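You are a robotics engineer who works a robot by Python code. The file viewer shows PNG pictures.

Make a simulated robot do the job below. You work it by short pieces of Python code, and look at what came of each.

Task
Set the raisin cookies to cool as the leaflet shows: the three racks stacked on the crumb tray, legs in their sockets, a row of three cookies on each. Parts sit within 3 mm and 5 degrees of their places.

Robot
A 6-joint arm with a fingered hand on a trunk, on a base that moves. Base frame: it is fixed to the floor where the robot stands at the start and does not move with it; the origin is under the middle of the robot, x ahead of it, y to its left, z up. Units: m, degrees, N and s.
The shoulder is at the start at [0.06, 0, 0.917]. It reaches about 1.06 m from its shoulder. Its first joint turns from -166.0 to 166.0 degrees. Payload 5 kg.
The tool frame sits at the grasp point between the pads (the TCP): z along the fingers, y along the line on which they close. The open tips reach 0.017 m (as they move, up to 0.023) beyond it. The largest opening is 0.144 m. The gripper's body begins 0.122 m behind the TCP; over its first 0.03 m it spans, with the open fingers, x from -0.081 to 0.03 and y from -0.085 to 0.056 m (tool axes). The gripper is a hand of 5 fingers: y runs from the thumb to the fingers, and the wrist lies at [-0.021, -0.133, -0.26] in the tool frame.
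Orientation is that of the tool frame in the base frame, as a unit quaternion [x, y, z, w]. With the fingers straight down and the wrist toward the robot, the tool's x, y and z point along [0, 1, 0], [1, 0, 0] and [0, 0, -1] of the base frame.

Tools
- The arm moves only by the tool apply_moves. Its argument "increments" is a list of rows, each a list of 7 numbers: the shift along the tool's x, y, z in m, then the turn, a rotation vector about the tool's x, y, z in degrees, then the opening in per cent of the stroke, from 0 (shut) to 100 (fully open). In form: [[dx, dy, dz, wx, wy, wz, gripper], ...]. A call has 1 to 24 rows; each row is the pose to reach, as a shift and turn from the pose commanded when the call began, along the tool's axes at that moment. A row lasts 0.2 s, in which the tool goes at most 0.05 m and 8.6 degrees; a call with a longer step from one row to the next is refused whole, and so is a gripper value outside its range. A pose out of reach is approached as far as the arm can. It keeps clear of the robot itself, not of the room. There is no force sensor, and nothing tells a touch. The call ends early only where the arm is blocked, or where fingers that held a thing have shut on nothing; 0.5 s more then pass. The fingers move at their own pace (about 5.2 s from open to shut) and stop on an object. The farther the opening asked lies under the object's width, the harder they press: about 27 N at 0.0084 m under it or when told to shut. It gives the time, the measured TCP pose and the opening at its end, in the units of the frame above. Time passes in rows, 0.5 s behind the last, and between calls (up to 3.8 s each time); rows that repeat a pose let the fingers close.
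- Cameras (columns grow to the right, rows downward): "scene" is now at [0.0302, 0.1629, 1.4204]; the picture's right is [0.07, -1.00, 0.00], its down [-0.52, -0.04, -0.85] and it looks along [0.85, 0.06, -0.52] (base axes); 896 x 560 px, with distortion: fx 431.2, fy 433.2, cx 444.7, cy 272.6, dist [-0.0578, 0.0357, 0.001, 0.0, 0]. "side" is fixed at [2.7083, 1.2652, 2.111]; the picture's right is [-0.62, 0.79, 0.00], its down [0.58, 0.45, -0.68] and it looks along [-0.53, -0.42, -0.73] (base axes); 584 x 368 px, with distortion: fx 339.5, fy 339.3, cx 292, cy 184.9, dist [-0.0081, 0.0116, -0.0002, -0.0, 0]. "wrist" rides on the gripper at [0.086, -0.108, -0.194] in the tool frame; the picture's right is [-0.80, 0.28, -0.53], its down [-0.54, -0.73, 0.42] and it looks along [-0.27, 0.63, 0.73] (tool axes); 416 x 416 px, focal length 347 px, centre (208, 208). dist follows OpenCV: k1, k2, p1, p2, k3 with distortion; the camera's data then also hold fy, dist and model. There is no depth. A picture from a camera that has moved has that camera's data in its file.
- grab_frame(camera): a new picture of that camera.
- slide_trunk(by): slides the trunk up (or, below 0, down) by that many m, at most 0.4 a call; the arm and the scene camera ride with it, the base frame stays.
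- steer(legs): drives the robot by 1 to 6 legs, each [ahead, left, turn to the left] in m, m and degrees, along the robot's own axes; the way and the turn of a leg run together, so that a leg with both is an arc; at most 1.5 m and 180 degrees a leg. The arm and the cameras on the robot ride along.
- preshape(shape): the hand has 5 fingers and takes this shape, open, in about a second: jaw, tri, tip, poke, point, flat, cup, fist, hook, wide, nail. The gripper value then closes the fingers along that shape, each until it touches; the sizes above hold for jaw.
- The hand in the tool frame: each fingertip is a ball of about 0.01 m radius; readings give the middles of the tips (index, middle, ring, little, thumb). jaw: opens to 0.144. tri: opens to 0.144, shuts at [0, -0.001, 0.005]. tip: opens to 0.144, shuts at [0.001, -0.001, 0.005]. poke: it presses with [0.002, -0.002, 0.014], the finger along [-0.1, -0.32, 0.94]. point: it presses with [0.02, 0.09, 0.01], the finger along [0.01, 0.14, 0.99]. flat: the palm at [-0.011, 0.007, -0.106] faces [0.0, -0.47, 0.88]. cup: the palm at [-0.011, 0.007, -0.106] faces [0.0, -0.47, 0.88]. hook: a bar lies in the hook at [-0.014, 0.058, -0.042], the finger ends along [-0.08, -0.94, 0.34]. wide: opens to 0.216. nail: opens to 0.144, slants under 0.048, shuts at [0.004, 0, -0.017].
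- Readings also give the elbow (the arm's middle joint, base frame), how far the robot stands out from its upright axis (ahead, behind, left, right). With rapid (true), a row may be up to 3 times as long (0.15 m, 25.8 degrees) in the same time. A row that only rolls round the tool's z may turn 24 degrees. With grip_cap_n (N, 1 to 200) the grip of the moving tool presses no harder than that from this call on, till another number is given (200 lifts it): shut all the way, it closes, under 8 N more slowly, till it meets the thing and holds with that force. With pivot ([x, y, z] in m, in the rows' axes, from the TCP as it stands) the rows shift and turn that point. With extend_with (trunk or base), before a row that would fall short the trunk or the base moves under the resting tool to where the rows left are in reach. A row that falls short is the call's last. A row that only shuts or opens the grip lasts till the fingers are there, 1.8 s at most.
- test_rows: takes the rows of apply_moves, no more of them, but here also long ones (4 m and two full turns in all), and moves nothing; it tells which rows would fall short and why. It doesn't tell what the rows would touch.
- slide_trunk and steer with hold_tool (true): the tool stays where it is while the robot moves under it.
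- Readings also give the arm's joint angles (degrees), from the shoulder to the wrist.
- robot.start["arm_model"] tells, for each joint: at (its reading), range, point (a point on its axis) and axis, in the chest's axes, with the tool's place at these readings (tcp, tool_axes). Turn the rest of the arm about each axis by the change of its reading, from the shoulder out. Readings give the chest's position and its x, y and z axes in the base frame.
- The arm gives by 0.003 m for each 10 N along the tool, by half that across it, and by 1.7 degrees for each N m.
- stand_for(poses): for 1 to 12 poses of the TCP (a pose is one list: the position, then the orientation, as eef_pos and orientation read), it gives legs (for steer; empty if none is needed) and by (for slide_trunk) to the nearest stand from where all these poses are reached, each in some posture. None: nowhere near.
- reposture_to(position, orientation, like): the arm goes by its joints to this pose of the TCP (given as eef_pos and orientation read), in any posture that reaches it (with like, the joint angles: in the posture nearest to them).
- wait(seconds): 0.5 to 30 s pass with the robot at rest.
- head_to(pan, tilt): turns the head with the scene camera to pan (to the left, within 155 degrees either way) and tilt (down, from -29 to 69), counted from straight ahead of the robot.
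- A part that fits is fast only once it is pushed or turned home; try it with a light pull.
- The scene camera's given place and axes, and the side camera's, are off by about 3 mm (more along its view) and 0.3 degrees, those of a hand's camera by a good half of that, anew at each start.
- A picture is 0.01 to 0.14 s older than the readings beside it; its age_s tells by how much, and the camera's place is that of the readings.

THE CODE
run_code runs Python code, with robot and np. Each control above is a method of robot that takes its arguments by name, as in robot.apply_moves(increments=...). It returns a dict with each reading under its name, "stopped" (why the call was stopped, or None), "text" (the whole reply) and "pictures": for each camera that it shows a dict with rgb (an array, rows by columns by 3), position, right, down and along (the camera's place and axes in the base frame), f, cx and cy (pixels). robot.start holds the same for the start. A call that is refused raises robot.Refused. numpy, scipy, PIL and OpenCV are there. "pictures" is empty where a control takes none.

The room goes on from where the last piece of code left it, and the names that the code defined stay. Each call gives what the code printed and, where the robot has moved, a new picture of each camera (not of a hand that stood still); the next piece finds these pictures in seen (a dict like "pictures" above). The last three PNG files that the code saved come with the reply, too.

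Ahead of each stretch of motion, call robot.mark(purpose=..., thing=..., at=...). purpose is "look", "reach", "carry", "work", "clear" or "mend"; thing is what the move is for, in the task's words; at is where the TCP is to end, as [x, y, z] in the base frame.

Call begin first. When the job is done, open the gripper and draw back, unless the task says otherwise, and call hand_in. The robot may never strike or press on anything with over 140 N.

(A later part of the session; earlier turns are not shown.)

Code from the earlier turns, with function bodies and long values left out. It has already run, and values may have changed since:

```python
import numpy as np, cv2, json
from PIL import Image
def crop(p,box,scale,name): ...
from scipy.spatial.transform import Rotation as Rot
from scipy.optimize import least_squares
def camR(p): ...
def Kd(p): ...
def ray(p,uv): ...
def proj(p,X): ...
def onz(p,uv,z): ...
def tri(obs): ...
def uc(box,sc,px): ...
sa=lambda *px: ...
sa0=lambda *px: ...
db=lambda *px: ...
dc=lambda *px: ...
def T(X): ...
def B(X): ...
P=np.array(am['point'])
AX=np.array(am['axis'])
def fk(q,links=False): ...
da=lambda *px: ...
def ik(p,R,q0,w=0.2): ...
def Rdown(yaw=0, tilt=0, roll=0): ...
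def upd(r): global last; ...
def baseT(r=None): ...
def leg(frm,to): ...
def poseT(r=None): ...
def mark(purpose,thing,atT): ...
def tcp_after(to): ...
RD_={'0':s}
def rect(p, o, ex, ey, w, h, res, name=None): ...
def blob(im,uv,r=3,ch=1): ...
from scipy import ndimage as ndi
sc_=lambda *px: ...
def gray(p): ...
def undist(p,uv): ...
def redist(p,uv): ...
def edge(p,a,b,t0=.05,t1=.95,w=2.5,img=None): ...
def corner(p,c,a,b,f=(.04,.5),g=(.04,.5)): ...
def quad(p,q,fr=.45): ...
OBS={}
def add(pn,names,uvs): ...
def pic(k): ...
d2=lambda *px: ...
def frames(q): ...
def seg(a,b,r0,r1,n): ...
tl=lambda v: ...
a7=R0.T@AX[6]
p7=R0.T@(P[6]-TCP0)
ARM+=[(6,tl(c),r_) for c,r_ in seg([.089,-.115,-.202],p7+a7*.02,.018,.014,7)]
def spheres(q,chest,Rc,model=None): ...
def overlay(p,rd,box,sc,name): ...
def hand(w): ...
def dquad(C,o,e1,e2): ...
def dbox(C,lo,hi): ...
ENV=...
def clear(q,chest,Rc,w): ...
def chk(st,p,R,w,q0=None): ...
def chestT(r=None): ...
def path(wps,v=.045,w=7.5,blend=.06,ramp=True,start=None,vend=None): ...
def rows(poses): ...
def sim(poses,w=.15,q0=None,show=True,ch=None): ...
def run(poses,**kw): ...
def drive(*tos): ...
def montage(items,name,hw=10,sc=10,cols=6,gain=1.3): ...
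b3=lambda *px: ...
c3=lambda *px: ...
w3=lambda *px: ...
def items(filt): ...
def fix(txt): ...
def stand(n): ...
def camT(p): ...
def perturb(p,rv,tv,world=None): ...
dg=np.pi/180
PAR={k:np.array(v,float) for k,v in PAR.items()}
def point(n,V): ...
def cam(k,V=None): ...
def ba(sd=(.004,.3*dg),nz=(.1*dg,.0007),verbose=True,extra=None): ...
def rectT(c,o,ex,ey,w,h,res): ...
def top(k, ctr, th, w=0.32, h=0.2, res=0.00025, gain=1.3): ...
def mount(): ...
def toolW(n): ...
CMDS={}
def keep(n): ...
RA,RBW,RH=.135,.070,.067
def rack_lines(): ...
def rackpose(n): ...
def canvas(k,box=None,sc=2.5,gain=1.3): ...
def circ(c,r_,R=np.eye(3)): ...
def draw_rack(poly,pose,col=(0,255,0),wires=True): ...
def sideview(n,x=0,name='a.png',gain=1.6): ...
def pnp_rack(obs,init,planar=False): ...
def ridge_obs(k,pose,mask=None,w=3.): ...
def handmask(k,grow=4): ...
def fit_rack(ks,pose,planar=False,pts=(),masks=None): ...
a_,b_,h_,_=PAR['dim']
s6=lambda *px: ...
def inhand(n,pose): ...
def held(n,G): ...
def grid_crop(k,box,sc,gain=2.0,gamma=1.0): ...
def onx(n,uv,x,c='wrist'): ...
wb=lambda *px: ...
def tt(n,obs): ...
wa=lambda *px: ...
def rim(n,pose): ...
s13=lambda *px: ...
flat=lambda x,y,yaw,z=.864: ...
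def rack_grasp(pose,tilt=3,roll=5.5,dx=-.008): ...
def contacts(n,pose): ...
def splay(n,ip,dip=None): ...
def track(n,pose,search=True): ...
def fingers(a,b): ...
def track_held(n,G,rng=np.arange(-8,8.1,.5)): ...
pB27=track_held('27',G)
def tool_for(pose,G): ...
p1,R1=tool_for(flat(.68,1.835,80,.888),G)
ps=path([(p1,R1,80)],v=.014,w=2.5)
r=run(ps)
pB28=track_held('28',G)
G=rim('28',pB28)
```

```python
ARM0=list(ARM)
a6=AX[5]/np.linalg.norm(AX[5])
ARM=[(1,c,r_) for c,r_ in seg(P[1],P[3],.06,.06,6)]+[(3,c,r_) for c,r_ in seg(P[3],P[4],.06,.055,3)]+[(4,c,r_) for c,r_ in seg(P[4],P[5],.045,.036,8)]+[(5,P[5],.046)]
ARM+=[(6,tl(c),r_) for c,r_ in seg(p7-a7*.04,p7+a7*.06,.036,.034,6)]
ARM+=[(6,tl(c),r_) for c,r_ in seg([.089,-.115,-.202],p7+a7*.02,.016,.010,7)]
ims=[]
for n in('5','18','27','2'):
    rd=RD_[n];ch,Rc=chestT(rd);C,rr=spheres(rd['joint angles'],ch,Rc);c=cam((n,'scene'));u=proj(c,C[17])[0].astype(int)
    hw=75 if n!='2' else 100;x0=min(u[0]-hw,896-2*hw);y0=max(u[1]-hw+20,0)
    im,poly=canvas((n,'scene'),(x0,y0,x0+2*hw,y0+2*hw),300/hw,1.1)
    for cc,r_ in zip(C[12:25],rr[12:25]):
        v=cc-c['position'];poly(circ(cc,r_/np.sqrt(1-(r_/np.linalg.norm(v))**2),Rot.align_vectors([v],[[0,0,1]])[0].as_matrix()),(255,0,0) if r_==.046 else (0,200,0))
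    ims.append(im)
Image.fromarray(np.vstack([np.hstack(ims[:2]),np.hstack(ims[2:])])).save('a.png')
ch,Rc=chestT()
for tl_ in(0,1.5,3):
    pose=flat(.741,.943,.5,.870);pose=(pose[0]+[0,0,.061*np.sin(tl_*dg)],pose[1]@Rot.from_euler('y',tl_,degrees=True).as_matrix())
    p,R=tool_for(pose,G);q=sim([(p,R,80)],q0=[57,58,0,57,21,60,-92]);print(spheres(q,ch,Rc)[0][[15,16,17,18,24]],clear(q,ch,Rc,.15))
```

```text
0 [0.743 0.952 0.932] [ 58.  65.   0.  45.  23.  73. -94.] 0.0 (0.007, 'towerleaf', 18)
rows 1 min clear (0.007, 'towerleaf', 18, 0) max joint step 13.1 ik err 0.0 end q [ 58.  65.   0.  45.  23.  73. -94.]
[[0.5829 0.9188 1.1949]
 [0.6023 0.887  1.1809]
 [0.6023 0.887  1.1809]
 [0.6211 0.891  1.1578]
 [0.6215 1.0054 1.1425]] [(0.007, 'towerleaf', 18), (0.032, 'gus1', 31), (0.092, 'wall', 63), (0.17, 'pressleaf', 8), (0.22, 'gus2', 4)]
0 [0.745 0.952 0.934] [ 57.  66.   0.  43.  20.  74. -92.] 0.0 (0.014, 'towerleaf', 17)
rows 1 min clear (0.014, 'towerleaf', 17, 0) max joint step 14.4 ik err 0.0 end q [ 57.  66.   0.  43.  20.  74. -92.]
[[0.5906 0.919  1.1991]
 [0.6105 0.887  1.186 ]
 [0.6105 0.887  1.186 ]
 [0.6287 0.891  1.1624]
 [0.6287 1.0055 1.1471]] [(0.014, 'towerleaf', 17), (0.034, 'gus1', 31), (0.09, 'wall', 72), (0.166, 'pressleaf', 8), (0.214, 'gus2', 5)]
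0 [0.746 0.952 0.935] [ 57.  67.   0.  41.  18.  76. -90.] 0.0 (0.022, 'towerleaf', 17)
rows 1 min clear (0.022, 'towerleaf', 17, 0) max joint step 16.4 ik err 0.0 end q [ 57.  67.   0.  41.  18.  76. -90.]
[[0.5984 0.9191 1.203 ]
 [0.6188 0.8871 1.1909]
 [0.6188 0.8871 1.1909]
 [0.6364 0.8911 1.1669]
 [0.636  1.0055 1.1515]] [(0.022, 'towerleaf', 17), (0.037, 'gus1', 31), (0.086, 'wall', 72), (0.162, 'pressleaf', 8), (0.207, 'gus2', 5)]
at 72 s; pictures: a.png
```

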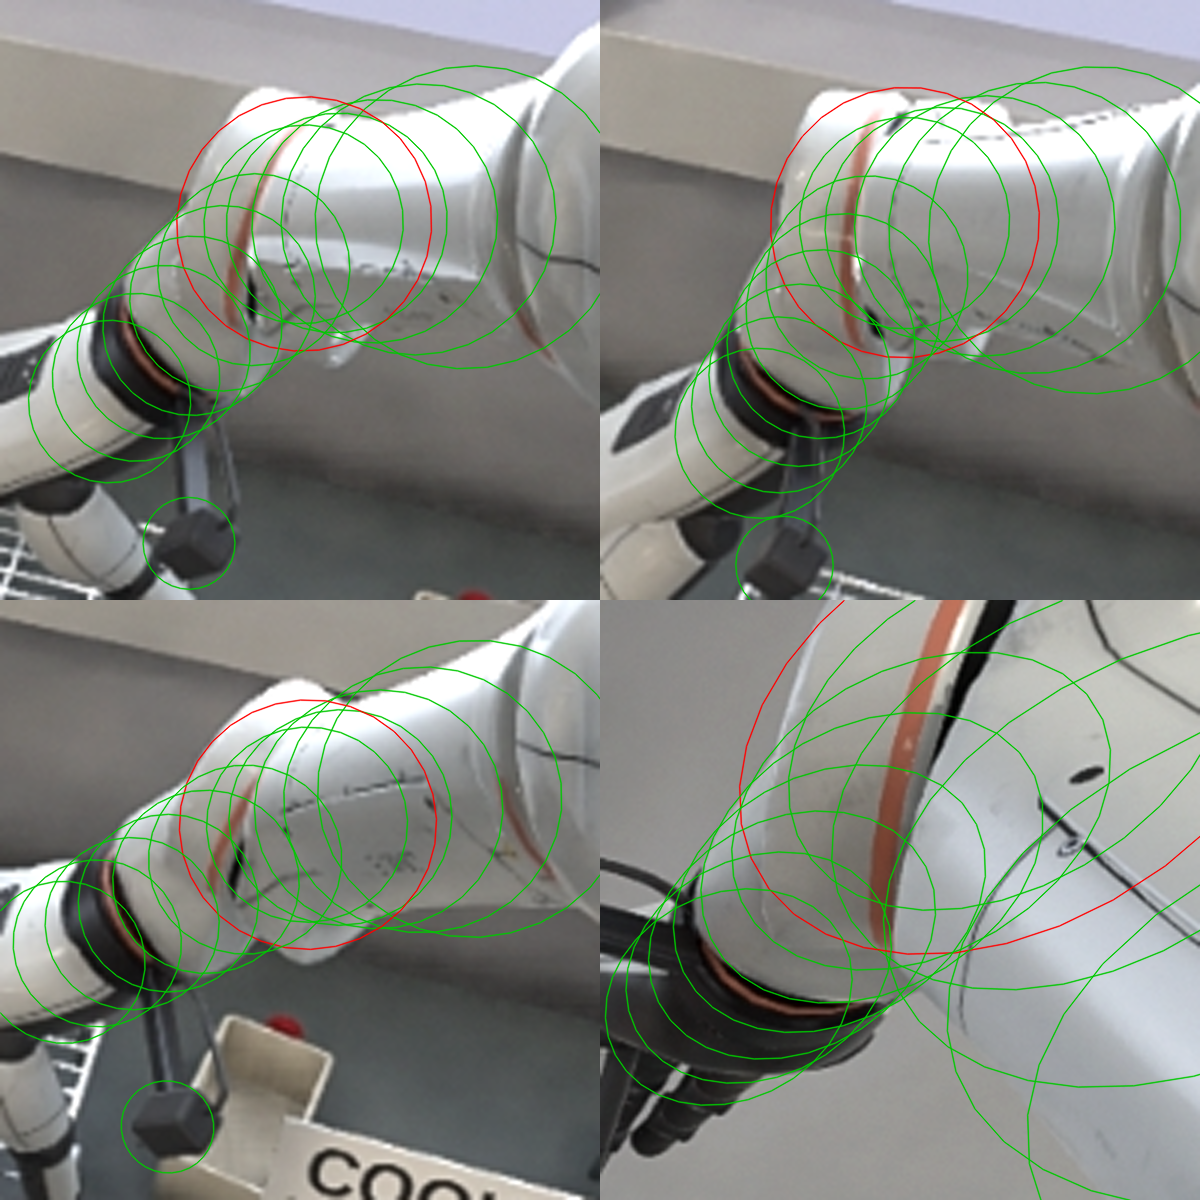

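```python
e1=np.cross(a6,[0,0,1]);e1/=np.linalg.norm(e1);e2=np.cross(a6,e1)
ARM+=[(4,P[5]+a6*s_+.038*(np.cos(t)*e1+np.sin(t)*e2),.007) for s_ in(-.035,-.02,0,.015) for t in np.linspace(0,2*np.pi,20,endpoint=False)]
def rack_clear(poses,G):
    X=np.vstack([np.linspace(u,v,10) for u,v,t in rack_lines() if t=='rim']+[[[sx*.07,sy*.135,z]] for sx in(-1,1) for sy in(-1,1) for z in(0,.08)])
    print('rack clear',min((round(float(f(held((p,R),G)[0]+X@held((p,R),G)[1].T).min()),3),n) for p,R,_ in poses for n,f in ENV.items()))
W=lambda x,y,yaw,z,g=80:(*tool_for(flat(x,y,yaw,z),G),g)
ps=path([W(.69,1.84,72,.94),W(.755,1.83,4,.978),W(.76,1.6,.5,.98),W(.755,1.15,.5,.98),W(.745,.975,.5,.975)],v=.036,w=6.5,blend=.05)
q=sim(ps,w=.145,show=False);rack_clear(ps,G)
mark('carry','rack',[.743,.952,.933])
r=run(ps);print(r['fingertips'])
```

```text
rows 37 min clear (0.059, 'pressleaf', 117, 27) max joint step 31.4 ik err 0.0 end q [ 56.  53.   0.  53.  20.  76. -91.]
rack clear (0.073, 'gus1')
t 81.7 at [0.7458 0.9826 1.0387] err mm [-1.3 -1.   1.7] deg [-0.26 -0.05 -0.16] w 0.1366 q [56.4, 51.3, 0.0, 54.9, 20.4, 75.4, -90.8] chest z 1.1764
[[0.008, 0.0811, 0.0057], [-0.0155, 0.08, 0.0054], [-0.0394, 0.0807, 0.0], [-0.0606, 0.0736, -0.0227], [-0.0009, -0.0815, 0.0029]]
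at 82 s; pictures: scene, wrist, side
```

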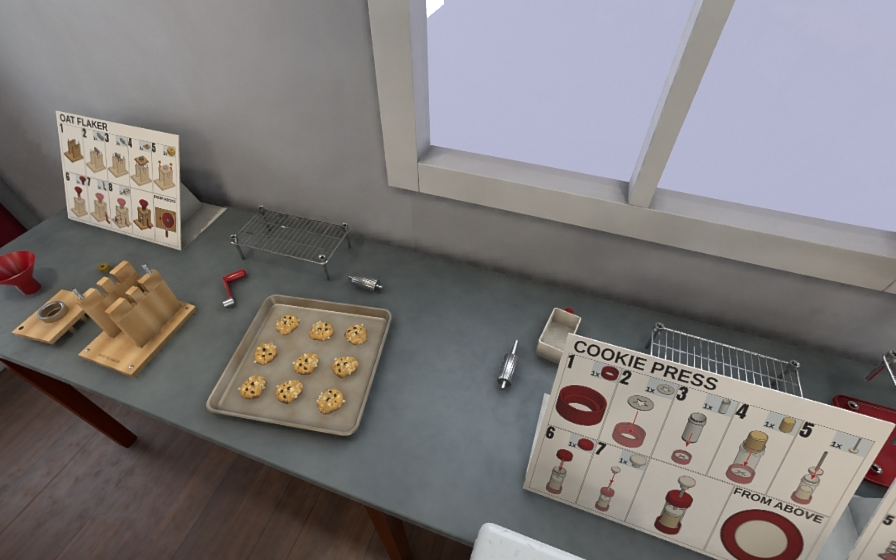

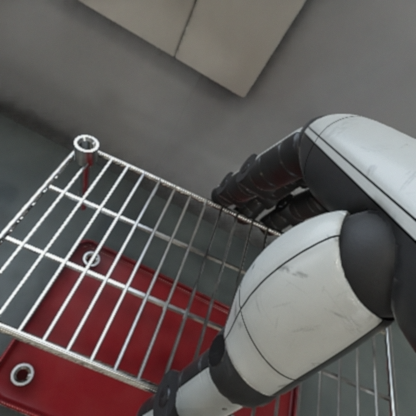

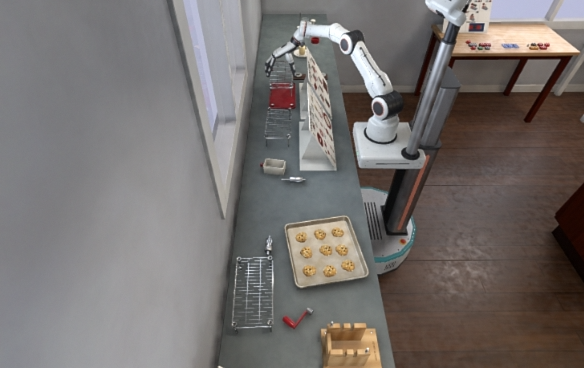

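```python
keep('29')
pB29=track_held('29',G);G=rim('29',pB29);contacts('29',pB29)
def predict(n,c,names):
    out=[]
    for nm in names:
        uv=proj(cam((n,c)),point(nm,PAR))[0];add((n,c),[nm],[uv]);out.append((f'{nm} {n}{c[:2]}',pic((n,c)),uv.copy()))
    return out
it=predict('29','wrist',['Tfl','Tnl','winR'])+predict('5','wrist',['Bnl','Cnl','Cnr','Cfl','CnlF'])+predict('28','wrist',['Cnr','CnrF','CnlF','Cfr'])+predict('18','wrist',['Cnr'])+predict('15','wrist',['Cnr','CnrF'])
montage(it,'a.png',hw=12,sc=10,cols=5)
im,poly=canvas(('29','wrist'),gain=1.6);draw_rack(poly,pB29,wires=True);Image.fromarray(im).save('b.png')
```

```text
29 tool [0.7459 0.9833 1.0377] off cmd mm [-1.2 -0.4  0.6] deg [-0.16  0.01 -0.21]
15.472926693090457 (np.float64(-5.5), 1.5, -0.0015, 0)
fit [('29', 'wrist')] n [271] med 0.11 feet ctr [0.7425 0.9678 0.9736] rpy [-5.4479  0.7387  0.1536]
rim in tool: near [-0.0083 -0.0724 -0.0072] far [-0.0088  0.0675 -0.0012]
index [-0.5 13.8  2.3] | middle [-2.  12.5  7.9] | ring [-2.2 13.   8.7] | little [ 2.   5.7 -7.2] | thumb [-2.1 -9.   7.6] |
at 82 s; pictures: a.png, b.png
```

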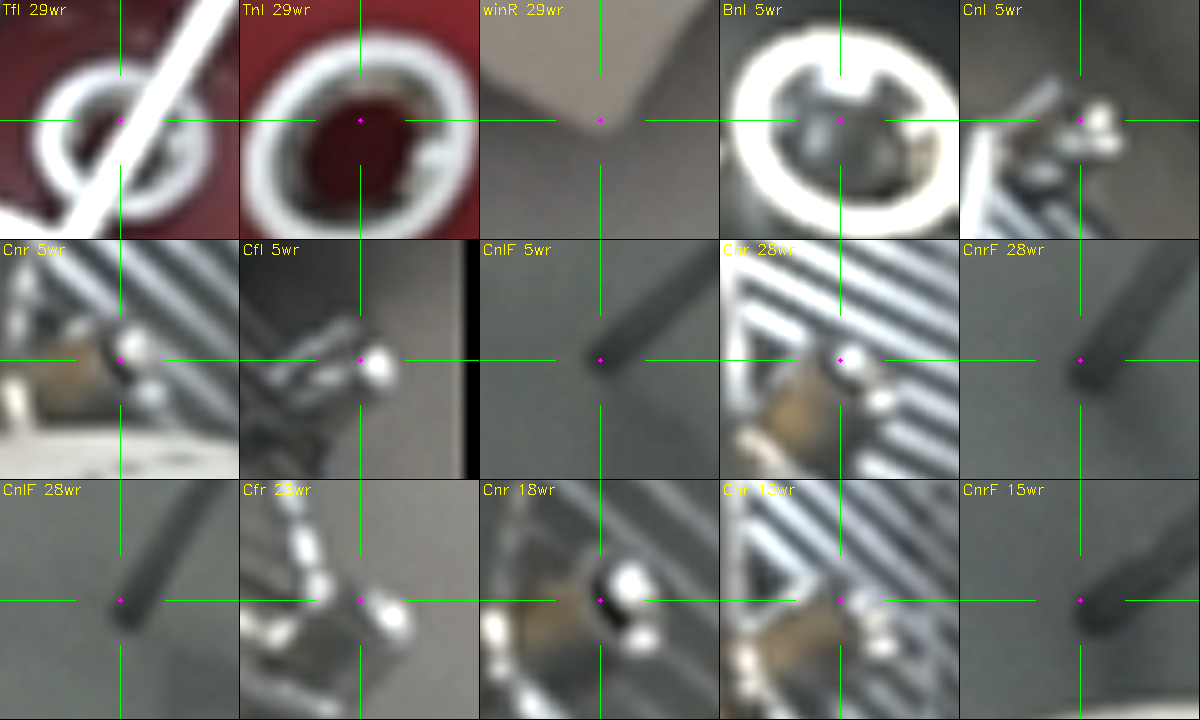

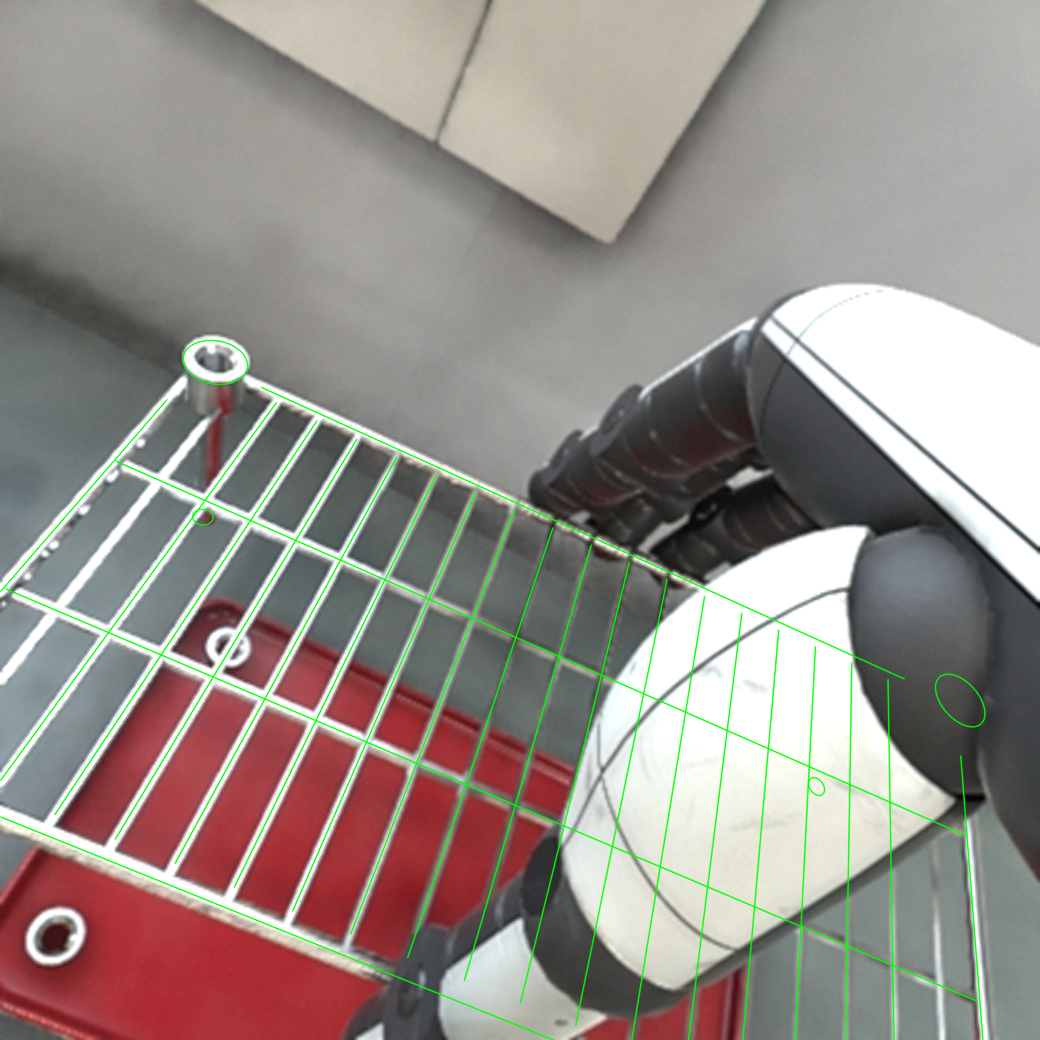

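```python
for nm,k in[('Cnl','5'),('Cnr','5'),('Cfl','5'),('Cnr','28'),('Cfr','28'),('Cnr','18'),('Cnr','15')]: del OBS[nm][(k,'wrist')]
fix('Tfl 29wr 1 20;Tnl 29wr -2 27;winR 29wr 4 19;Bnl 5wr 12 13;CnlF 5wr 2 0;CnrF 28wr 12 15;CnlF 28wr 7 15;CnrF 15wr 19 16')
def ring(k,X,rad=.009,Rn=np.eye(3),uv0=None):
    # centre of a socket's top from its outer edge
    c=cam(k);g=pic(k)['rgb'][...,1].astype(float);ctr=proj(c,X)[0];pts=proj(c,circ(X,rad,Rn))[:-1]-ctr
    uv=ctr.copy() if uv0 is None else np.array(uv0,float)
    tg=np.roll(pts,-1,0)-np.roll(pts,1,0);nn=np.c_[tg[:,1],-tg[:,0]];nn/=np.linalg.norm(nn,axis=1)[:,None];nn*=np.sign((nn*pts).sum(1))[:,None]
    for it in range(3):
        ss=np.arange(-2,2.01,.2);A=[];b=[]
        for p_,n_ in zip(pts,nn):
            q=uv+p_+ss[:,None]*n_;v=ndi.map_coordinates(g,[q[:,1],q[:,0]],order=1);gr=-np.gradient(v)
            if gr.max()<2.5: continue
            w=np.clip(gr-.5*gr.max(),0,None);A.append([*n_,1]);b.append((w*ss).sum()/w.sum())
        r=least_squares(lambda x:np.array(A)@x-b,np.zeros(3),loss='cauchy',f_scale=.2);uv=uv+r.x[:2]
    return uv,round(r.x[2],2),len(b)
for nm,k in[('Tfl','29'),('Tnl','29'),('Bnl','5'),('Tnl','3'),('Tfl','3'),('Tnr','3'),('Tfr','3'),('Afr','3'),('Afl','4')]:
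    kk=(k,'wrist');res=ring(kk,point(nm,PAR),uv0=OBS[nm][kk]);print(nm,k,res[0]-OBS[nm][kk],res[1:])
    if np.abs(res[0]-OBS[nm][kk]).max()<.6: OBS[nm][kk]=res[0]
# line observations of flat racks
PAR['wire']=np.array([.135,.070,.067,.001,-.001,.070/3,.0135])
def wire_pt(X,w):
    X=np.array(X);out=X.copy();dz=np.round((X[:,2]-.067)*1000)
    rimL=(dz==0)&(np.abs(np.abs(X[:,0])-.07)<1e-6);rimE=(dz==0)&~rimL
    out[:,2]=w[2]+np.where(dz>0,w[3],np.where(dz<0,w[4],0))
    out[rimL,0]*=w[1]/.07;out[rimE,1]*=w[0]/.135;out[dz>0,1]*=w[6]/.0135;out[dz<0,0]*=w[5]/(.07/3);return out
LOBS=[];SOBS=[]
def add_lines(key,k,pose,mask=None,sock=True):
    m=handmask(k) if mask is None else mask
    import io,contextlib
    with contextlib.redirect_stdout(io.StringIO()): pose=fit_rack([k],pose,masks={k:m})
    ob=ridge_obs(k,pose,m,3 if k[1]=='wrist' else 2)
    LOBS.append((key,k,np.array([o[1] for o in ob]),np.array([o[2] for o in ob]),np.array([o[3] for o in ob])))
    if key not in PAR: PAR[key]=np.array([*pose[0][:2],Rot.from_matrix(pose[1]).as_euler('xyz')[2]])
    if sock and k[1]=='wrist':
        uv,dr,n_=ring(k,pose[0]+pose[1]@[b_,a_,h_],Rn=pose[1])
        if n_>22 and abs(dr)<.8: SOBS.append((key,k,uv))
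add_lines('A',('4','wrist'),rackpose('A'),sock=False);add_lines('B',('4','scene'),rackpose('B'));add_lines('B',('5','wrist'),rackpose('B'),sock=False)
for key,ns,ps_ in[('r7',['7','8'],flat(.6415,1.8622,90.1)),('r10',['10','11'],flat(.642,1.8397,88.8)),('r14',['14'],flat(.6406,1.8276,88.47)),('r18',['18','19'],flat(.6408,1.796,88.5))]:
    for n in ns: add_lines(key,(n,'wrist'),ps_,np.ones((416,416),bool) if n=='18' else None)
    add_lines(key,(ns[0],'scene'),(ps_[0]-[.0015,-.0025,.002],ps_[1]))
def kpose(key,V):
    x,y,th=V[key][:3];return np.array([x,y,V['zt'][0]+(V[key][3] if len(V[key])>3 else 0)]),Rot.from_rotvec([0,0,th+(np.pi/2 if key=='B' else 0)]).as_matrix()
def extra(V):
    res=[]
    for key,k,X,uv,nn in LOBS:
        p,R=kpose(key,V);res.append(((proj(cam(k,V),p+wire_pt(X,V['wire'])@R.T)-uv)*nn).sum(1)/(1. if k[1]=='wrist' else .6))
    for key,k,uv in SOBS:
        p,R=kpose(key,V);res.append((proj(cam(k,V),p+R@V['dim'][[1,0,2]])[0]-uv)/.4)
    return np.concatenate(res)
print([(a,b) for a,b,_ in SOBS])
sig=ba(sd=(.0003,.02*dg),nz=(.04*dg,.0004),extra=extra)
```

```text
Tfl 29 [ 0.26   -0.0459] (np.float64(0.02), 31)
Tnl 29 [ 0.2837 -0.0362] (np.float64(-0.17), 32)
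Bnl 5 [0.144  0.0849] (np.float64(-0.09), 32)
Tnl 3 [ 0.0438 -0.2263] (np.float64(0.26), 32)
Tfl 3 [0.1803 0.0477] (np.float64(0.25), 32)
Tnr 3 [-0.0032  0.0438] (np.float64(0.11), 32)
Tfr 3 [-0.1373  0.2518] (np.float64(0.1), 32)
Afr 3 [ 0.0472 -0.0907] (np.float64(0.26), 32)
Afl 4 [ 0.1525 -0.1993] (np.float64(0.19), 32)
[('r7', ('7', 'wrist')), ('r10', ('10', 'wrist')), ('r10', ('11', 'wrist')), ('r14', ('14', 'wrist')), ('r18', ('18', 'wrist')), ('r18', ('19', 'wrist'))]
cost 389.3 n 5295 180
zt [0.8612] +- [0.0006]
dim [0.126  0.061  0.0791 0.0175] +- [0.0001 0.0001 0.0004 0.0006]
A [ 0.7573  1.3266 -0.0276] +- [0.0005 0.0005 0.0013]
B [0.6669 1.8525 0.0326] +- [0.0006 0.0005 0.001 ]
C [0.8218 2.3405 0.0433] +- [0.0008 0.0009 0.0017]
T [0.7427 0.9439 0.0069] +- [0.0005 0.0005 0.0015]
Mscene [ 0.0069 -0.0007 -0.0008  0.0024  0.001   0.0021] +- [0.0011 0.0009 0.0007 0.0009 0.0012 0.0008]
Mside [ 0.0014  0.0054 -0.002  -0.0061  0.0024  0.0052] +- [0.002  0.003  0.0029 0.005  0.0036 0.0035]
Mwrist [-0.0003 -0.0018  0.0004 -0.0017 -0.0005  0.0018] +- [0.0008 0.0007 0.0007 0.0005 0.0006 0.0005]
('S', 0) [ 0.     -0.0001 -0.0002] +- [0.0003 0.0003 0.0003]
('S', 1) [ 0.     -0.0001 -0.0001] +- [0.0003 0.0003 0.0003]
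('S', 2) [-0.0002  0.0001  0.0002] +- [0.0003 0.0003 0.0003]
('S', 3) [-0.0001 -0.0001  0.0002] +- [0.0003 0.0003 0.0003]
PpTL [0.5973 1.6451 1.1235] +- [0.0012 0.001  0.0013]
PpTR [0.5959 1.2245 1.1233] +- [0.0016 0.0011 0.0014]
PpBR [0.445  1.2259 0.8617] +- [0.0014 0.0012 0.0019]
PpBL [0.4466 1.6462 0.863 ] +- [0.001  0.001  0.0016]
PtTL [0.5853 1.2016 1.1239] +- [0.0015 0.0011 0.0014]
PtTR [0.5881 0.7807 1.1238] +- [0.002  0.0014 0.0018]
PtBR [0.4379 0.7793 0.8623] +- [0.0008 0.0007 0.0013]
PtBL [0.4347 1.2007 0.8635] +- [0.0011 0.0012 0.0015]
PwinR [0.9528 1.0091 1.0473] +- [0.0028 0.0008 0.0021]
PwinL [0.9451 2.1085 1.048 ] +- [0.0038 0.0032 0.0028]
wire [ 0.1351  0.07    0.0655  0.0006 -0.0012  0.0233  0.0135] +- [0.0001 0.0001 0.0004 0.0002 0.0002 0.     0.    ]
r7 [0.6415 1.8651 1.5709] +- [0.0005 0.0004 0.001 ]
r10 [0.6424 1.8425 1.5486] +- [0.0005 0.0004 0.001 ]
r14 [0.6407 1.8303 1.5427] +- [0.0005 0.0004 0.0011]
r18 [0.6407 1.7986 1.5441] +- [0.0005 0.0004 0.0009]
('0', 'scene') 0.41 [('tTL', [0.9, 0.1])] [-0.0003 -0.0003 -0.     -0.0001  0.0001 -0.    ]
('0', 'side') 0.28 [] None
('0', 'wrist') 0.3 [] [-0.0002  0.0008  0.0003  0.0003  0.0001 -0.0001]
('1', 'scene') 0.24 [] [-0.0007  0.      0.0005  0.      0.0002 -0.    ]
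('1', 'wrist') 0.25 [] [-0.0002  0.0002 -0.      0.0001  0.0001  0.0001]
('15', 'wrist') 0.19 [] [ 0.0003 -0.0004 -0.0002 -0.0002 -0.0002  0.    ]
('2', 'scene') 0.19 [] [-0.0002 -0.     -0.0001  0.      0.0001 -0.    ]
('2', 'wrist') 0.32 [] [-0.0004 -0.0008 -0.0003 -0.0003  0.0002 -0.0001]
('28', 'wrist') 0.13 [] [ 0.0003  0.0003  0.0001  0.0001 -0.0001 -0.0001]
('29', 'wrist') 0.13 [] [ 0.0004 -0.0003  0.0002 -0.0003 -0.0004 -0.0001]
('3', 'scene') 0.18 [] [ 0.0001 -0.0004 -0.0004  0.      0.0001 -0.    ]
('3', 'wrist') 0.15 [] [ 0.0001  0.0003 -0.0005  0.0001  0.     -0.0001]
('4', 'scene') 0.25 [] [-0.0001  0.     -0.     -0.0001  0.0002 -0.0001]
('4', 'wrist') 0.3 [] [-0.0003  0.0004 -0.0002  0.0002  0.     -0.0004]
('5', 'wrist') 0.2 [] [-0.0008  0.0009 -0.0002  0.0008  0.0007  0.0002]
at 82 s; pictures: none, as the robot has not moved
```

```python
ZT=PAR['zt'][0];RH=.0655;a_,b_,h_,ht_=PAR['dim']
def rack_lines():
    Ls=[([sx*RBW,-RA+.02,RH],[sx*RBW,RA-.02,RH],'rim') for sx in(-1,1)]+[([-RBW+.02,sy*RA,RH],[RBW-.02,sy*RA,RH],'rim') for sy in(-1,1)]
    Ls+=[([-RBW+.004,i*RA/10,RH+.0006],[RBW-.004,i*RA/10,RH+.0006],'x') for i in range(-8,9)]
    Ls+=[([-RBW+.022,i*RA/10,RH+.0006],[RBW-.035,i*RA/10,RH+.0006],'x') for i in(-9,9)]
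    Ls+=[([sx*RBW/3,-RA,RH-.0012],[sx*RBW/3,RA,RH-.0012],'l') for sx in(-1,1)]
    return Ls
ENV.update(towerleaf=lambda C:dquad(C,[.438,.778,.862],[-.003,.424,0],[.150,0,.2618])-.002,
     pressleaf=lambda C:dquad(C,[.445,1.223,.862],[.0015,.424,0],[.151,0,.2615])-.002)
def fit_sock(n,pose):
    k=(n,'wrist');uv,dr,n_=ring(k,pose[0]+pose[1]@[b_,a_,h_],Rn=pose[1]);print('socket off',uv-proj(cam(k),pose[0]+pose[1]@[b_,a_,h_])[0],dr,n_)
    return fit_rack([k],pose,pts=[(k,[b_,a_,h_],uv)]) if n_>22 and abs(dr)<.8 else pose
pB29=fit_rack([('29','wrist')],(pB29[0]+[.0017,.001,-.002],pB29[1]));pB29=fit_sock('29',pB29);G=rim('29',pB29);contacts('29',pB29)
TX,TY,TYAW=PAR['T'][0],PAR['T'][1],np.degrees(PAR['T'][2])
ch,Rc=chestT()
for z in(.885,.872,.866):
  for tl_ in(0,2):
    pose=flat(TX,TY,TYAW,z);pose=(pose[0],pose[1]@Rot.from_euler('y',tl_,degrees=True).as_matrix())
    p,R=tool_for(pose,G);print(z,tl_,end=' ');q=sim([(p,R,80)],q0=[57,58,0,57,21,60,-92],show=False)
im,poly=canvas(('29','wrist'),(0,120,200,400),4,gain=1.6);draw_rack(poly,pB29,wires=True)
for nm in('Tfl','Tnl'): poly(circ(point(nm,PAR),.009),(255,255,0))
Image.fromarray(im).save('b.png')
im,poly=canvas(('29','scene'),(816,335,896,425),10,gain=1.4);draw_rack(poly,pB29,wires=False);poly(circ(point('Tfl',PAR),.009),(255,255,0));Image.fromarray(im).save('a.png')
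```

```text
fit [('29', 'wrist')] n [280] med 0.11 feet ctr [0.746  0.9697 0.9708] rpy [-5.2023  0.7799  0.1662]
socket off [-0.1548  0.4046] -0.03 32
fit [('29', 'wrist')] n [280] med 0.11 feet ctr [0.746  0.9696 0.9709] rpy [-5.2746  0.823   0.1708]
rim in tool: near [-0.0076 -0.0689 -0.0028] far [-0.008   0.0709  0.0034]
index [ 0.5 10.3 -1.7] | middle [-0.9  9.   3.7] | ring [-1.1  9.5  4.6] | little [  3.    2.2 -11.5] | thumb [ -1.1 -12.5   3.7] | 
0.885 0 rows 1 min clear (0.015, 'towerleaf', 19, 0) max joint step 22.4 ik err 0.0 end q [ 59.  68.   0.  38.  20.  82. -93.]
0.885 2 rows 1 min clear (0.024, 'towerleaf', 34, 0) max joint step 24.4 ik err 0.0 end q [ 58.  70.   0.  34.  17.  84. -91.]
0.872 0 rows 1 min clear (0.007, 'towerleaf', 18, 0) max joint step 21.5 ik err 0.0 end q [ 59.  69.   0.  38.  21.  81. -93.]
0.872 2 rows 1 min clear (0.012, 'towerleaf', 34, 0) max joint step 23.4 ik err 0.0 end q [ 58.  71.   0.  34.  18.  83. -91.]
0.866 0 rows 1 min clear (0.001, 'towerleaf', 54, 0) max joint step 21.0 ik err 0.0 end q [ 59.  70.   0.  38.  21.  81. -94.]
0.866 2 rows 1 min clear (0.007, 'towerleaf', 54, 0) max joint step 23.0 ik err 0.0 end q [ 58.  71.   0.  34.  18.  83. -91.]
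at 82 s; pictures: b.png, a.png
```

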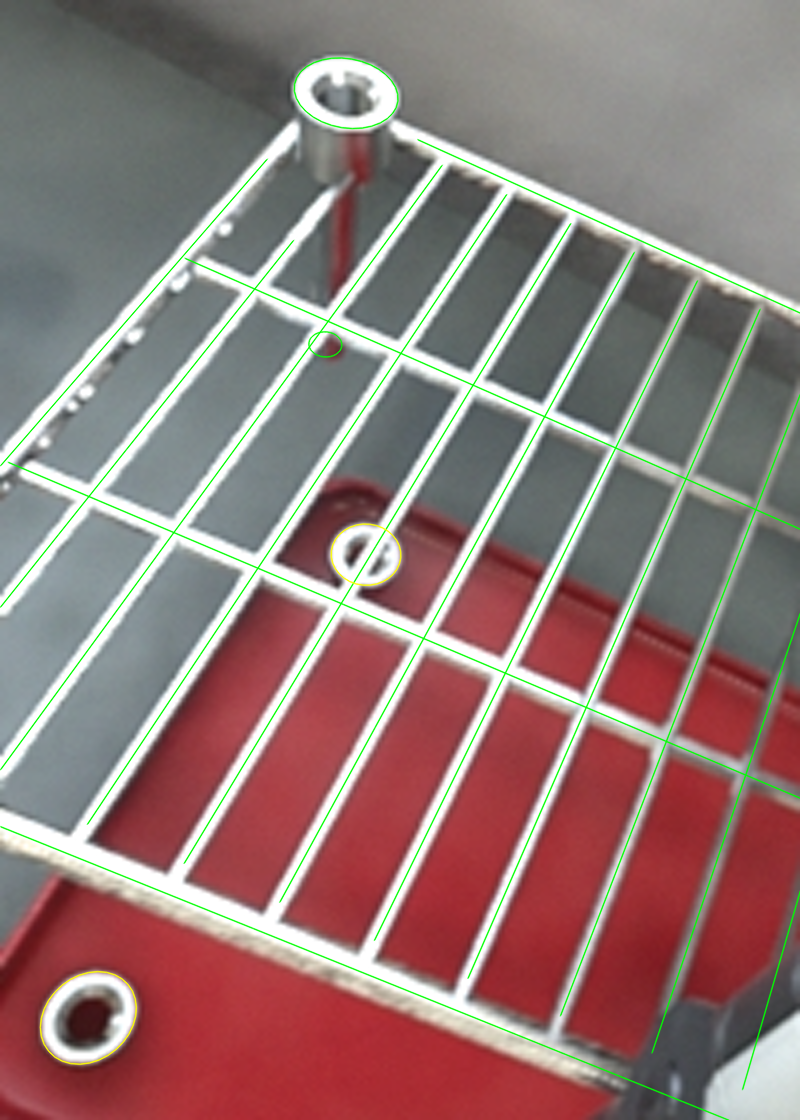

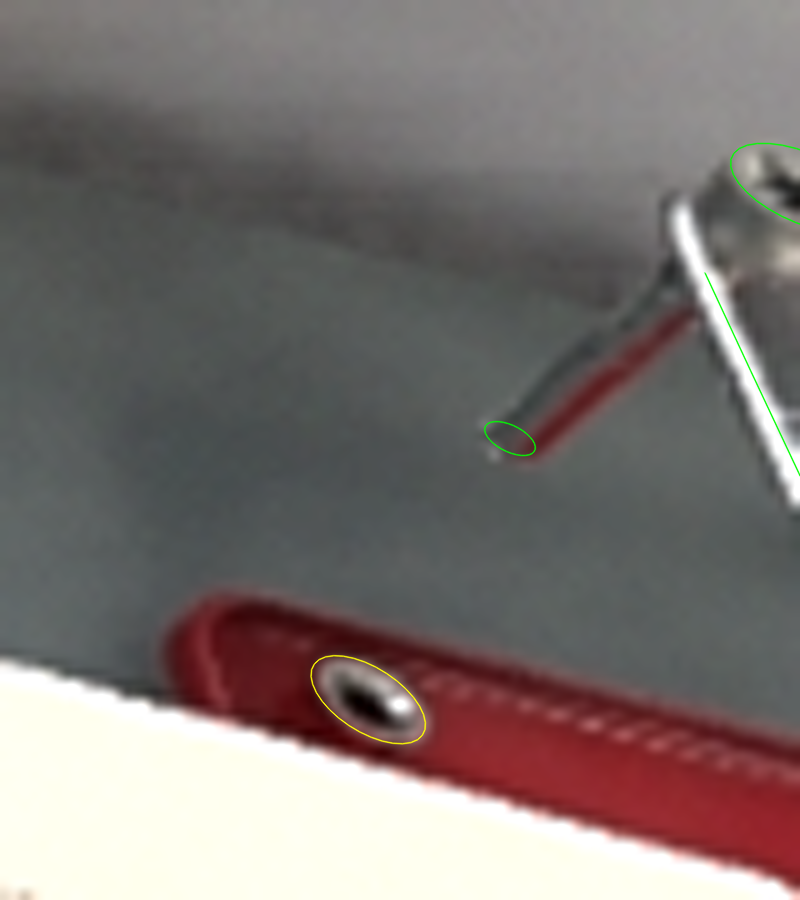

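```python
def comp(n,p,R):
    """command that should bring the real tool to (p,R), from the offset seen at picture n"""
    pm,Rm=toolW(n);pc,Rc_=CMDS[n];return p-(pm-pc),(Rm@Rc_.T).T@R
def posed(x,y,yaw,z,rx=0,ry=0):
    p,R=flat(x,y,yaw,z);return p,R@Rot.from_euler('xy',[rx,ry],degrees=True).as_matrix()
ctr=lambda pose,G,n,g: (*comp(n,*tool_for(pose,G)),g)
ps=path([ctr(posed(TX+.001,TY+.003,TYAW,.915,.6,.5),G,'29',80),ctr(posed(TX+.0005,TY+.001,TYAW,.886,.6,.5),G,'29',80)],v=.028,w=3.5,blend=.02)
q=sim(ps,w=.145,show=False);rack_clear(ps,G)
r=run(ps);print(r['fingertips'])
```

```text
rows 5 min clear (0.019, 'towerleaf', 19, 4) max joint step 7.2 ik err 0.0 end q [ 59.  70.   0.  34.  19.  85. -92.]
rack clear (0.046, 'gus1')
t 83.1 at [0.7433 0.9529 0.954 ] err mm [-0.7  0.9  0.8] deg [-0.02 -0.09  0.08] w 0.1367 q [59.1, 69.4, 0.0, 35.5, 19.0, 84.5, -92.3] chest z 1.1764
[[0.008, 0.0811, 0.0057], [-0.0155, 0.08, 0.0054], [-0.0394, 0.0807, 0.0], [-0.0606, 0.0736, -0.0227], [-0.0009, -0.0815, 0.0029]]
at 83 s; pictures: scene, wrist, side
```

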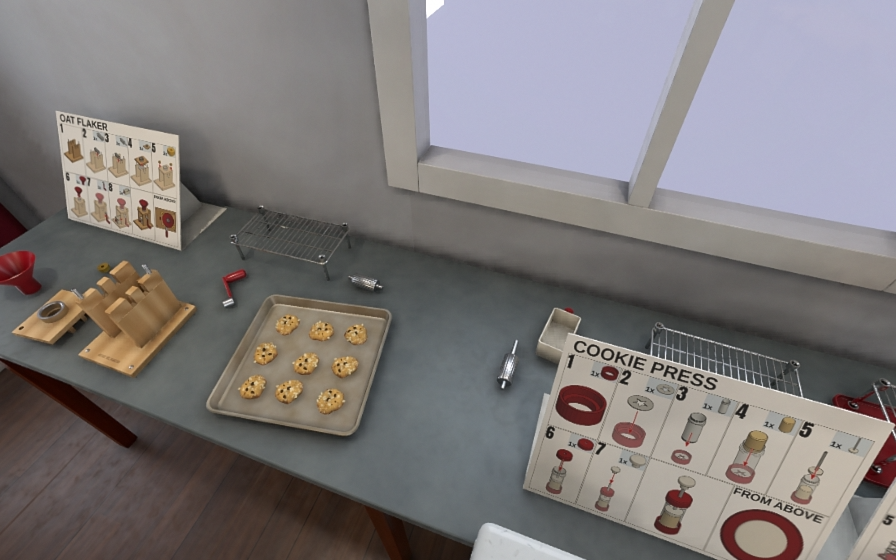

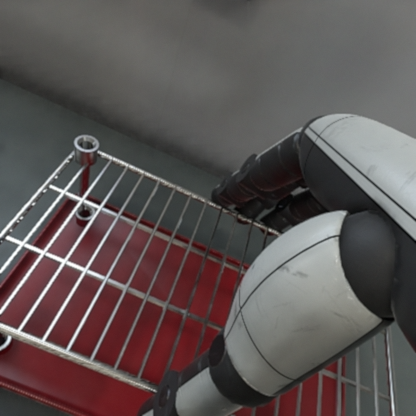

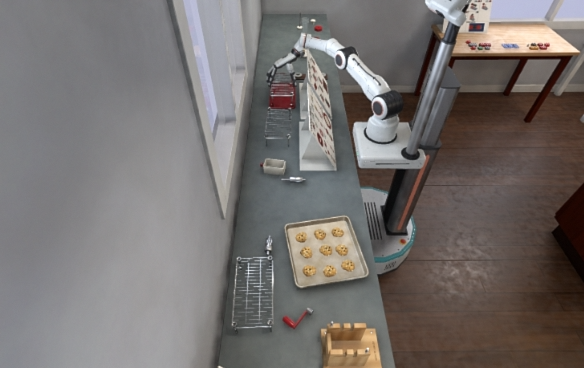

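```python
keep('30')
def ridge_obs(k,pose,mask=None,w=3.):
    c=cam(k);g=gray(c);lg=np.log(c['rgb'].astype(float)+25);p,R=pose;out=[];Hh,Ww=g.shape
    for u,v,t in rack_lines():
        u=np.array(u);v=np.array(v);n=int(np.linalg.norm(v-u)/.004)
        for X in np.linspace(u,v,n):
            if t=='x' and (min(abs(abs(X[0])-RBW/3),abs(abs(X[0])-RBW))<.006): continue
            if t!='x' and abs(u[0]-v[0])<1e-6 and abs((X[1]/(RA/10))%1-.5)>.2: continue
            a,b=proj(c,[p+R@X,p+R@(X+(v-u)*.01)])
            if not(8<a[0]<Ww-8 and 8<a[1]<Hh-8): continue
            if mask is not None and not mask[int(a[1]),int(a[0])]: continue
            d=(b-a)/np.linalg.norm(b-a);nn=np.array([-d[1],d[0]])
            view=p+R@X-c['position'];side=np.cross(view,R@(v-u));side/=np.linalg.norm(side)
            rad=abs((proj(c,p+R@X+side*(RIMR if t=='rim' else .001))[0]-a)@nn)
            ss=np.arange(-w-rad,w+rad+.01,.25);uv=a+ss[:,None]*nn
            smp=lambda im: np.mean([ndi.map_coordinates(im,[(uv+j*d)[:,1],(uv+j*d)[:,0]],order=1) for j in(-1.5,0,1.5)],0)
            if t=='rim' and k[1]=='wrist':
                gr=np.sqrt(sum(np.gradient(smp(lg[...,j]))**2 for j in range(3)));cs=np.arange(-w+.5,w-.49,.1)
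                sc=np.sqrt(np.interp(cs-rad,ss,gr)*np.interp(cs+rad,ss,gr))
                if sc.max()>.03: out.append((k,X,a+nn*cs[sc.argmax()],nn))
                continue
            val=smp(g);bg=np.linspace(val[:2].mean(),val[-2:].mean(),len(ss));dv=np.abs(val-bg)
            if dv.max()<12 or abs(bg[0]-bg[-1])>.5*dv.max(): continue
            wt=np.clip(dv/dv.max()-.2,0,.3)
            out.append((k,X,a+nn*(wt*ss).sum()/wt.sum(),nn))
    return out
RIMR=.0022
def feet(pose,base):
    for nm,sx,sy in(('fl',1,1),('nl',-1,1),('fr',1,-1),('nr',-1,-1)):
        print(nm,np.round((pose[0]+pose[1]@[sx*b_,sy*a_,0]-(base[0]+base[1]@[sx*b_,sy*a_,0]))*1000,1),end='  ')
    print()
TTOP=flat(TX,TY,TYAW,ZT+ht_)
pB30=track_held('30',G);pB30=fit_sock('30',pB30);G=rim('30',pB30);contacts('30',pB30);feet(pB30,TTOP)
k=('30','wrist');print(ring(k,point('Tfl',PAR))[0]-proj(cam(k),point('Tfl',PAR))[0])
im,poly=canvas(('30','wrist'),(0,120,200,400),4,gain=1.6);draw_rack(poly,pB30,wires=True)
for nm in('Tfl','Tnl'): poly(circ(point(nm,PAR),.009),(255,255,0))
Image.fromarray(im).save('b.png')
im,poly=canvas(('30','scene'),(816,335,896,425),10,gain=1.4);draw_rack(poly,pB30,wires=False);poly(circ(point('Tfl',PAR),.009),(255,255,0));Image.fromarray(im).save('a.png')
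im,poly=canvas(('30','side'),(255,25,335,125),11,gain=1.3);Image.fromarray(im).save('c.png')
```

```text
30 tool [0.7434 0.9538 0.9545] off cmd mm [-0.5  1.8  1.3] deg [ 0.07 -0.05  0.03]
13.891926384706094 (np.float64(0.5), -1.5, -0.003, -0.7)
fit [('30', 'wrist')] n [272] med 0.11 feet ctr [0.7437 0.9462 0.8871] rpy [0.2621 0.2135 0.5503]
socket off [ 0.3556 -0.1535] -0.29 32
fit [('30', 'wrist')] n [272] med 0.12 feet ctr [0.7437 0.9463 0.887 ] rpy [0.3427 0.1863 0.5392]
rim in tool: near [-0.008  -0.0695 -0.003 ] far [-0.0085  0.0704  0.0026]
index [ 0.4 10.8 -1.2] | middle [-1.1  9.6  4.4] | ring [-1.4 10.1  5.4] | little [  2.8   2.8 -10.4] | thumb [ -1.1 -11.9   3.7] | 
fl [0.7 2.5 8.8]  nl [0.7 2.2 9.2]  fr [1.3 2.5 7.3]  nr [1.3 2.2 7.7]  
[ 2.1191 -2.8901]
at 83 s; pictures: b.png, a.png, c.png
```

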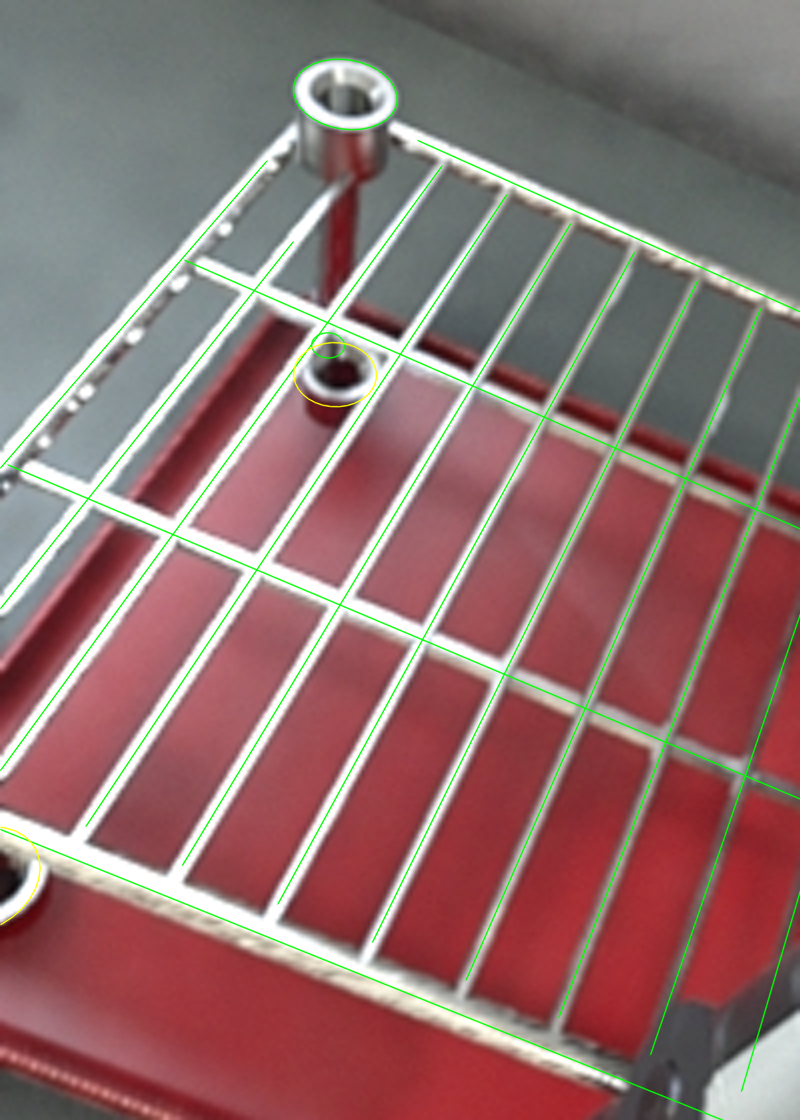

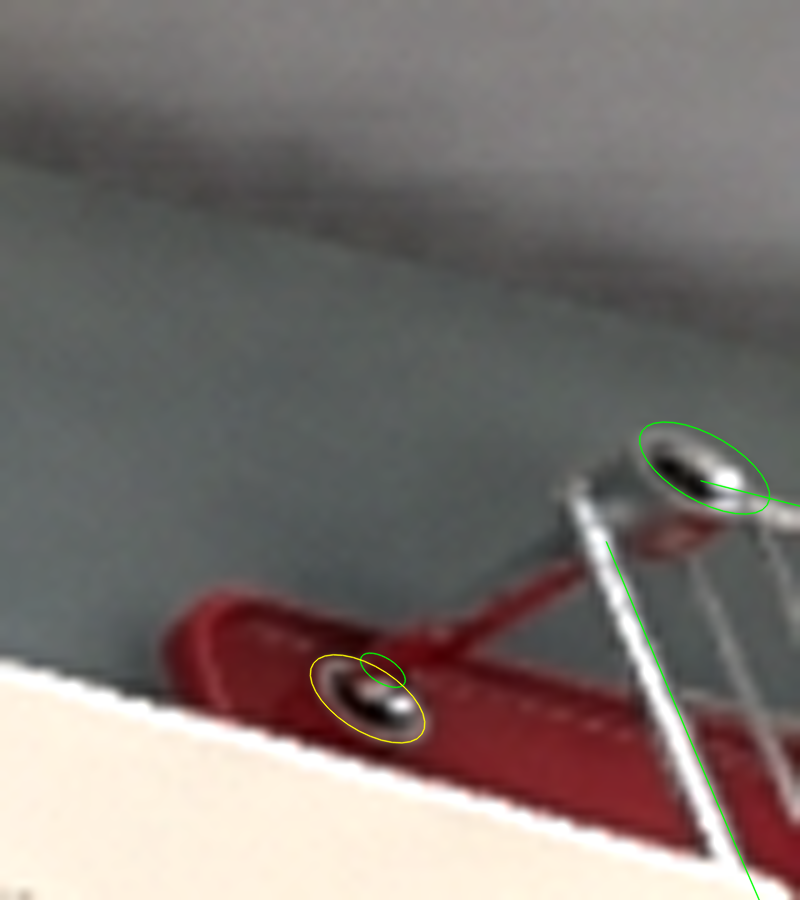

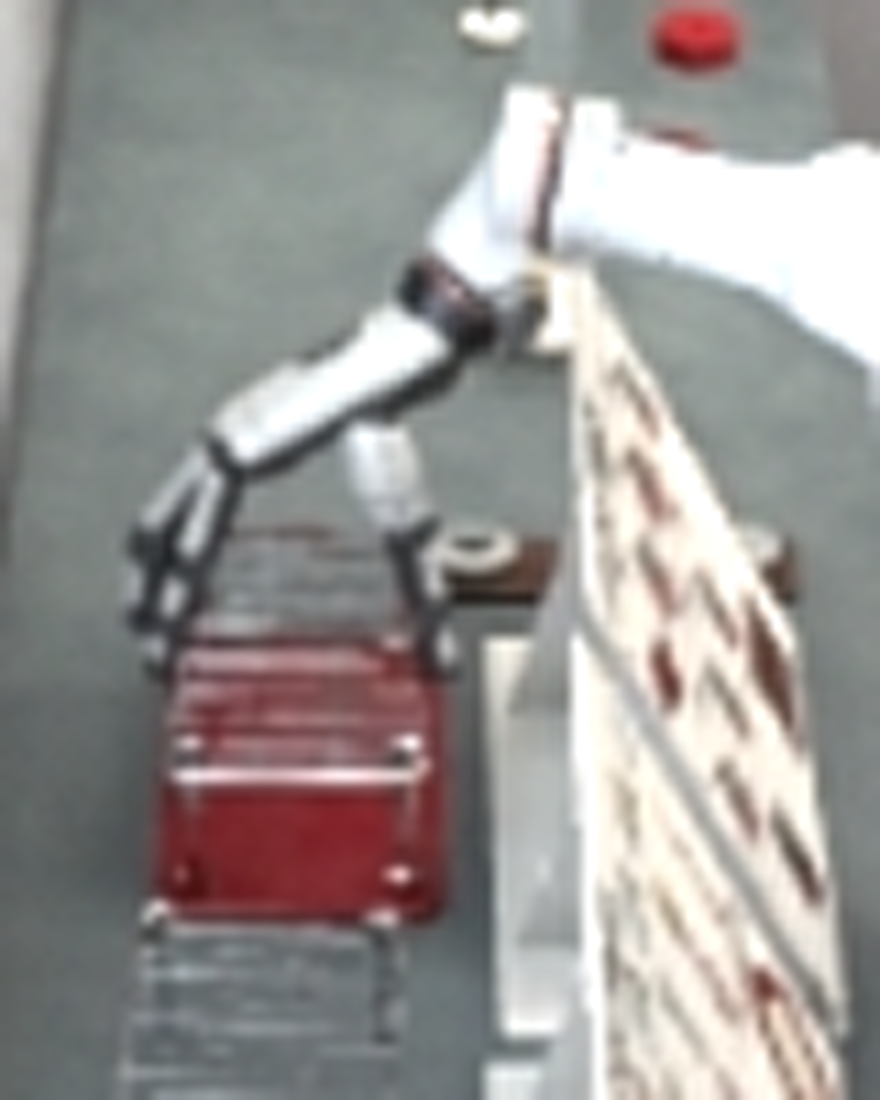

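```python
ps=[ctr(posed(TX+.0003,TY-.0012,TYAW,z,0,ry),G,'30',80) for z,ry in((.884,.4),(.880,.6),(.876,.8),(.873,1.0),(.871,1.2))]
q=sim(ps,w=.145,show=False)
r=run(ps);print(r['fingertips'])
```

```text
rows 5 min clear (0.008, 'towerleaf', 54, 4) max joint step 2.1 ik err 0.0 end q [ 59.  73.   0.  32.  18.  85. -91.]
t 84.2 at [0.7445 0.9499 0.938 ] err mm [0.1 1.1 0.9] deg [-0.03  0.    0.21] w 0.1367 q [58.8, 71.9, 0.0, 32.6, 17.7, 84.5, -91.6] chest z 1.1764
[[0.008, 0.0811, 0.0057], [-0.0155, 0.08, 0.0054], [-0.0394, 0.0807, 0.0], [-0.0606, 0.0736, -0.0227], [0.0012, -0.0818, 0.0038]]
at 84 s; pictures: scene, wrist, side
```

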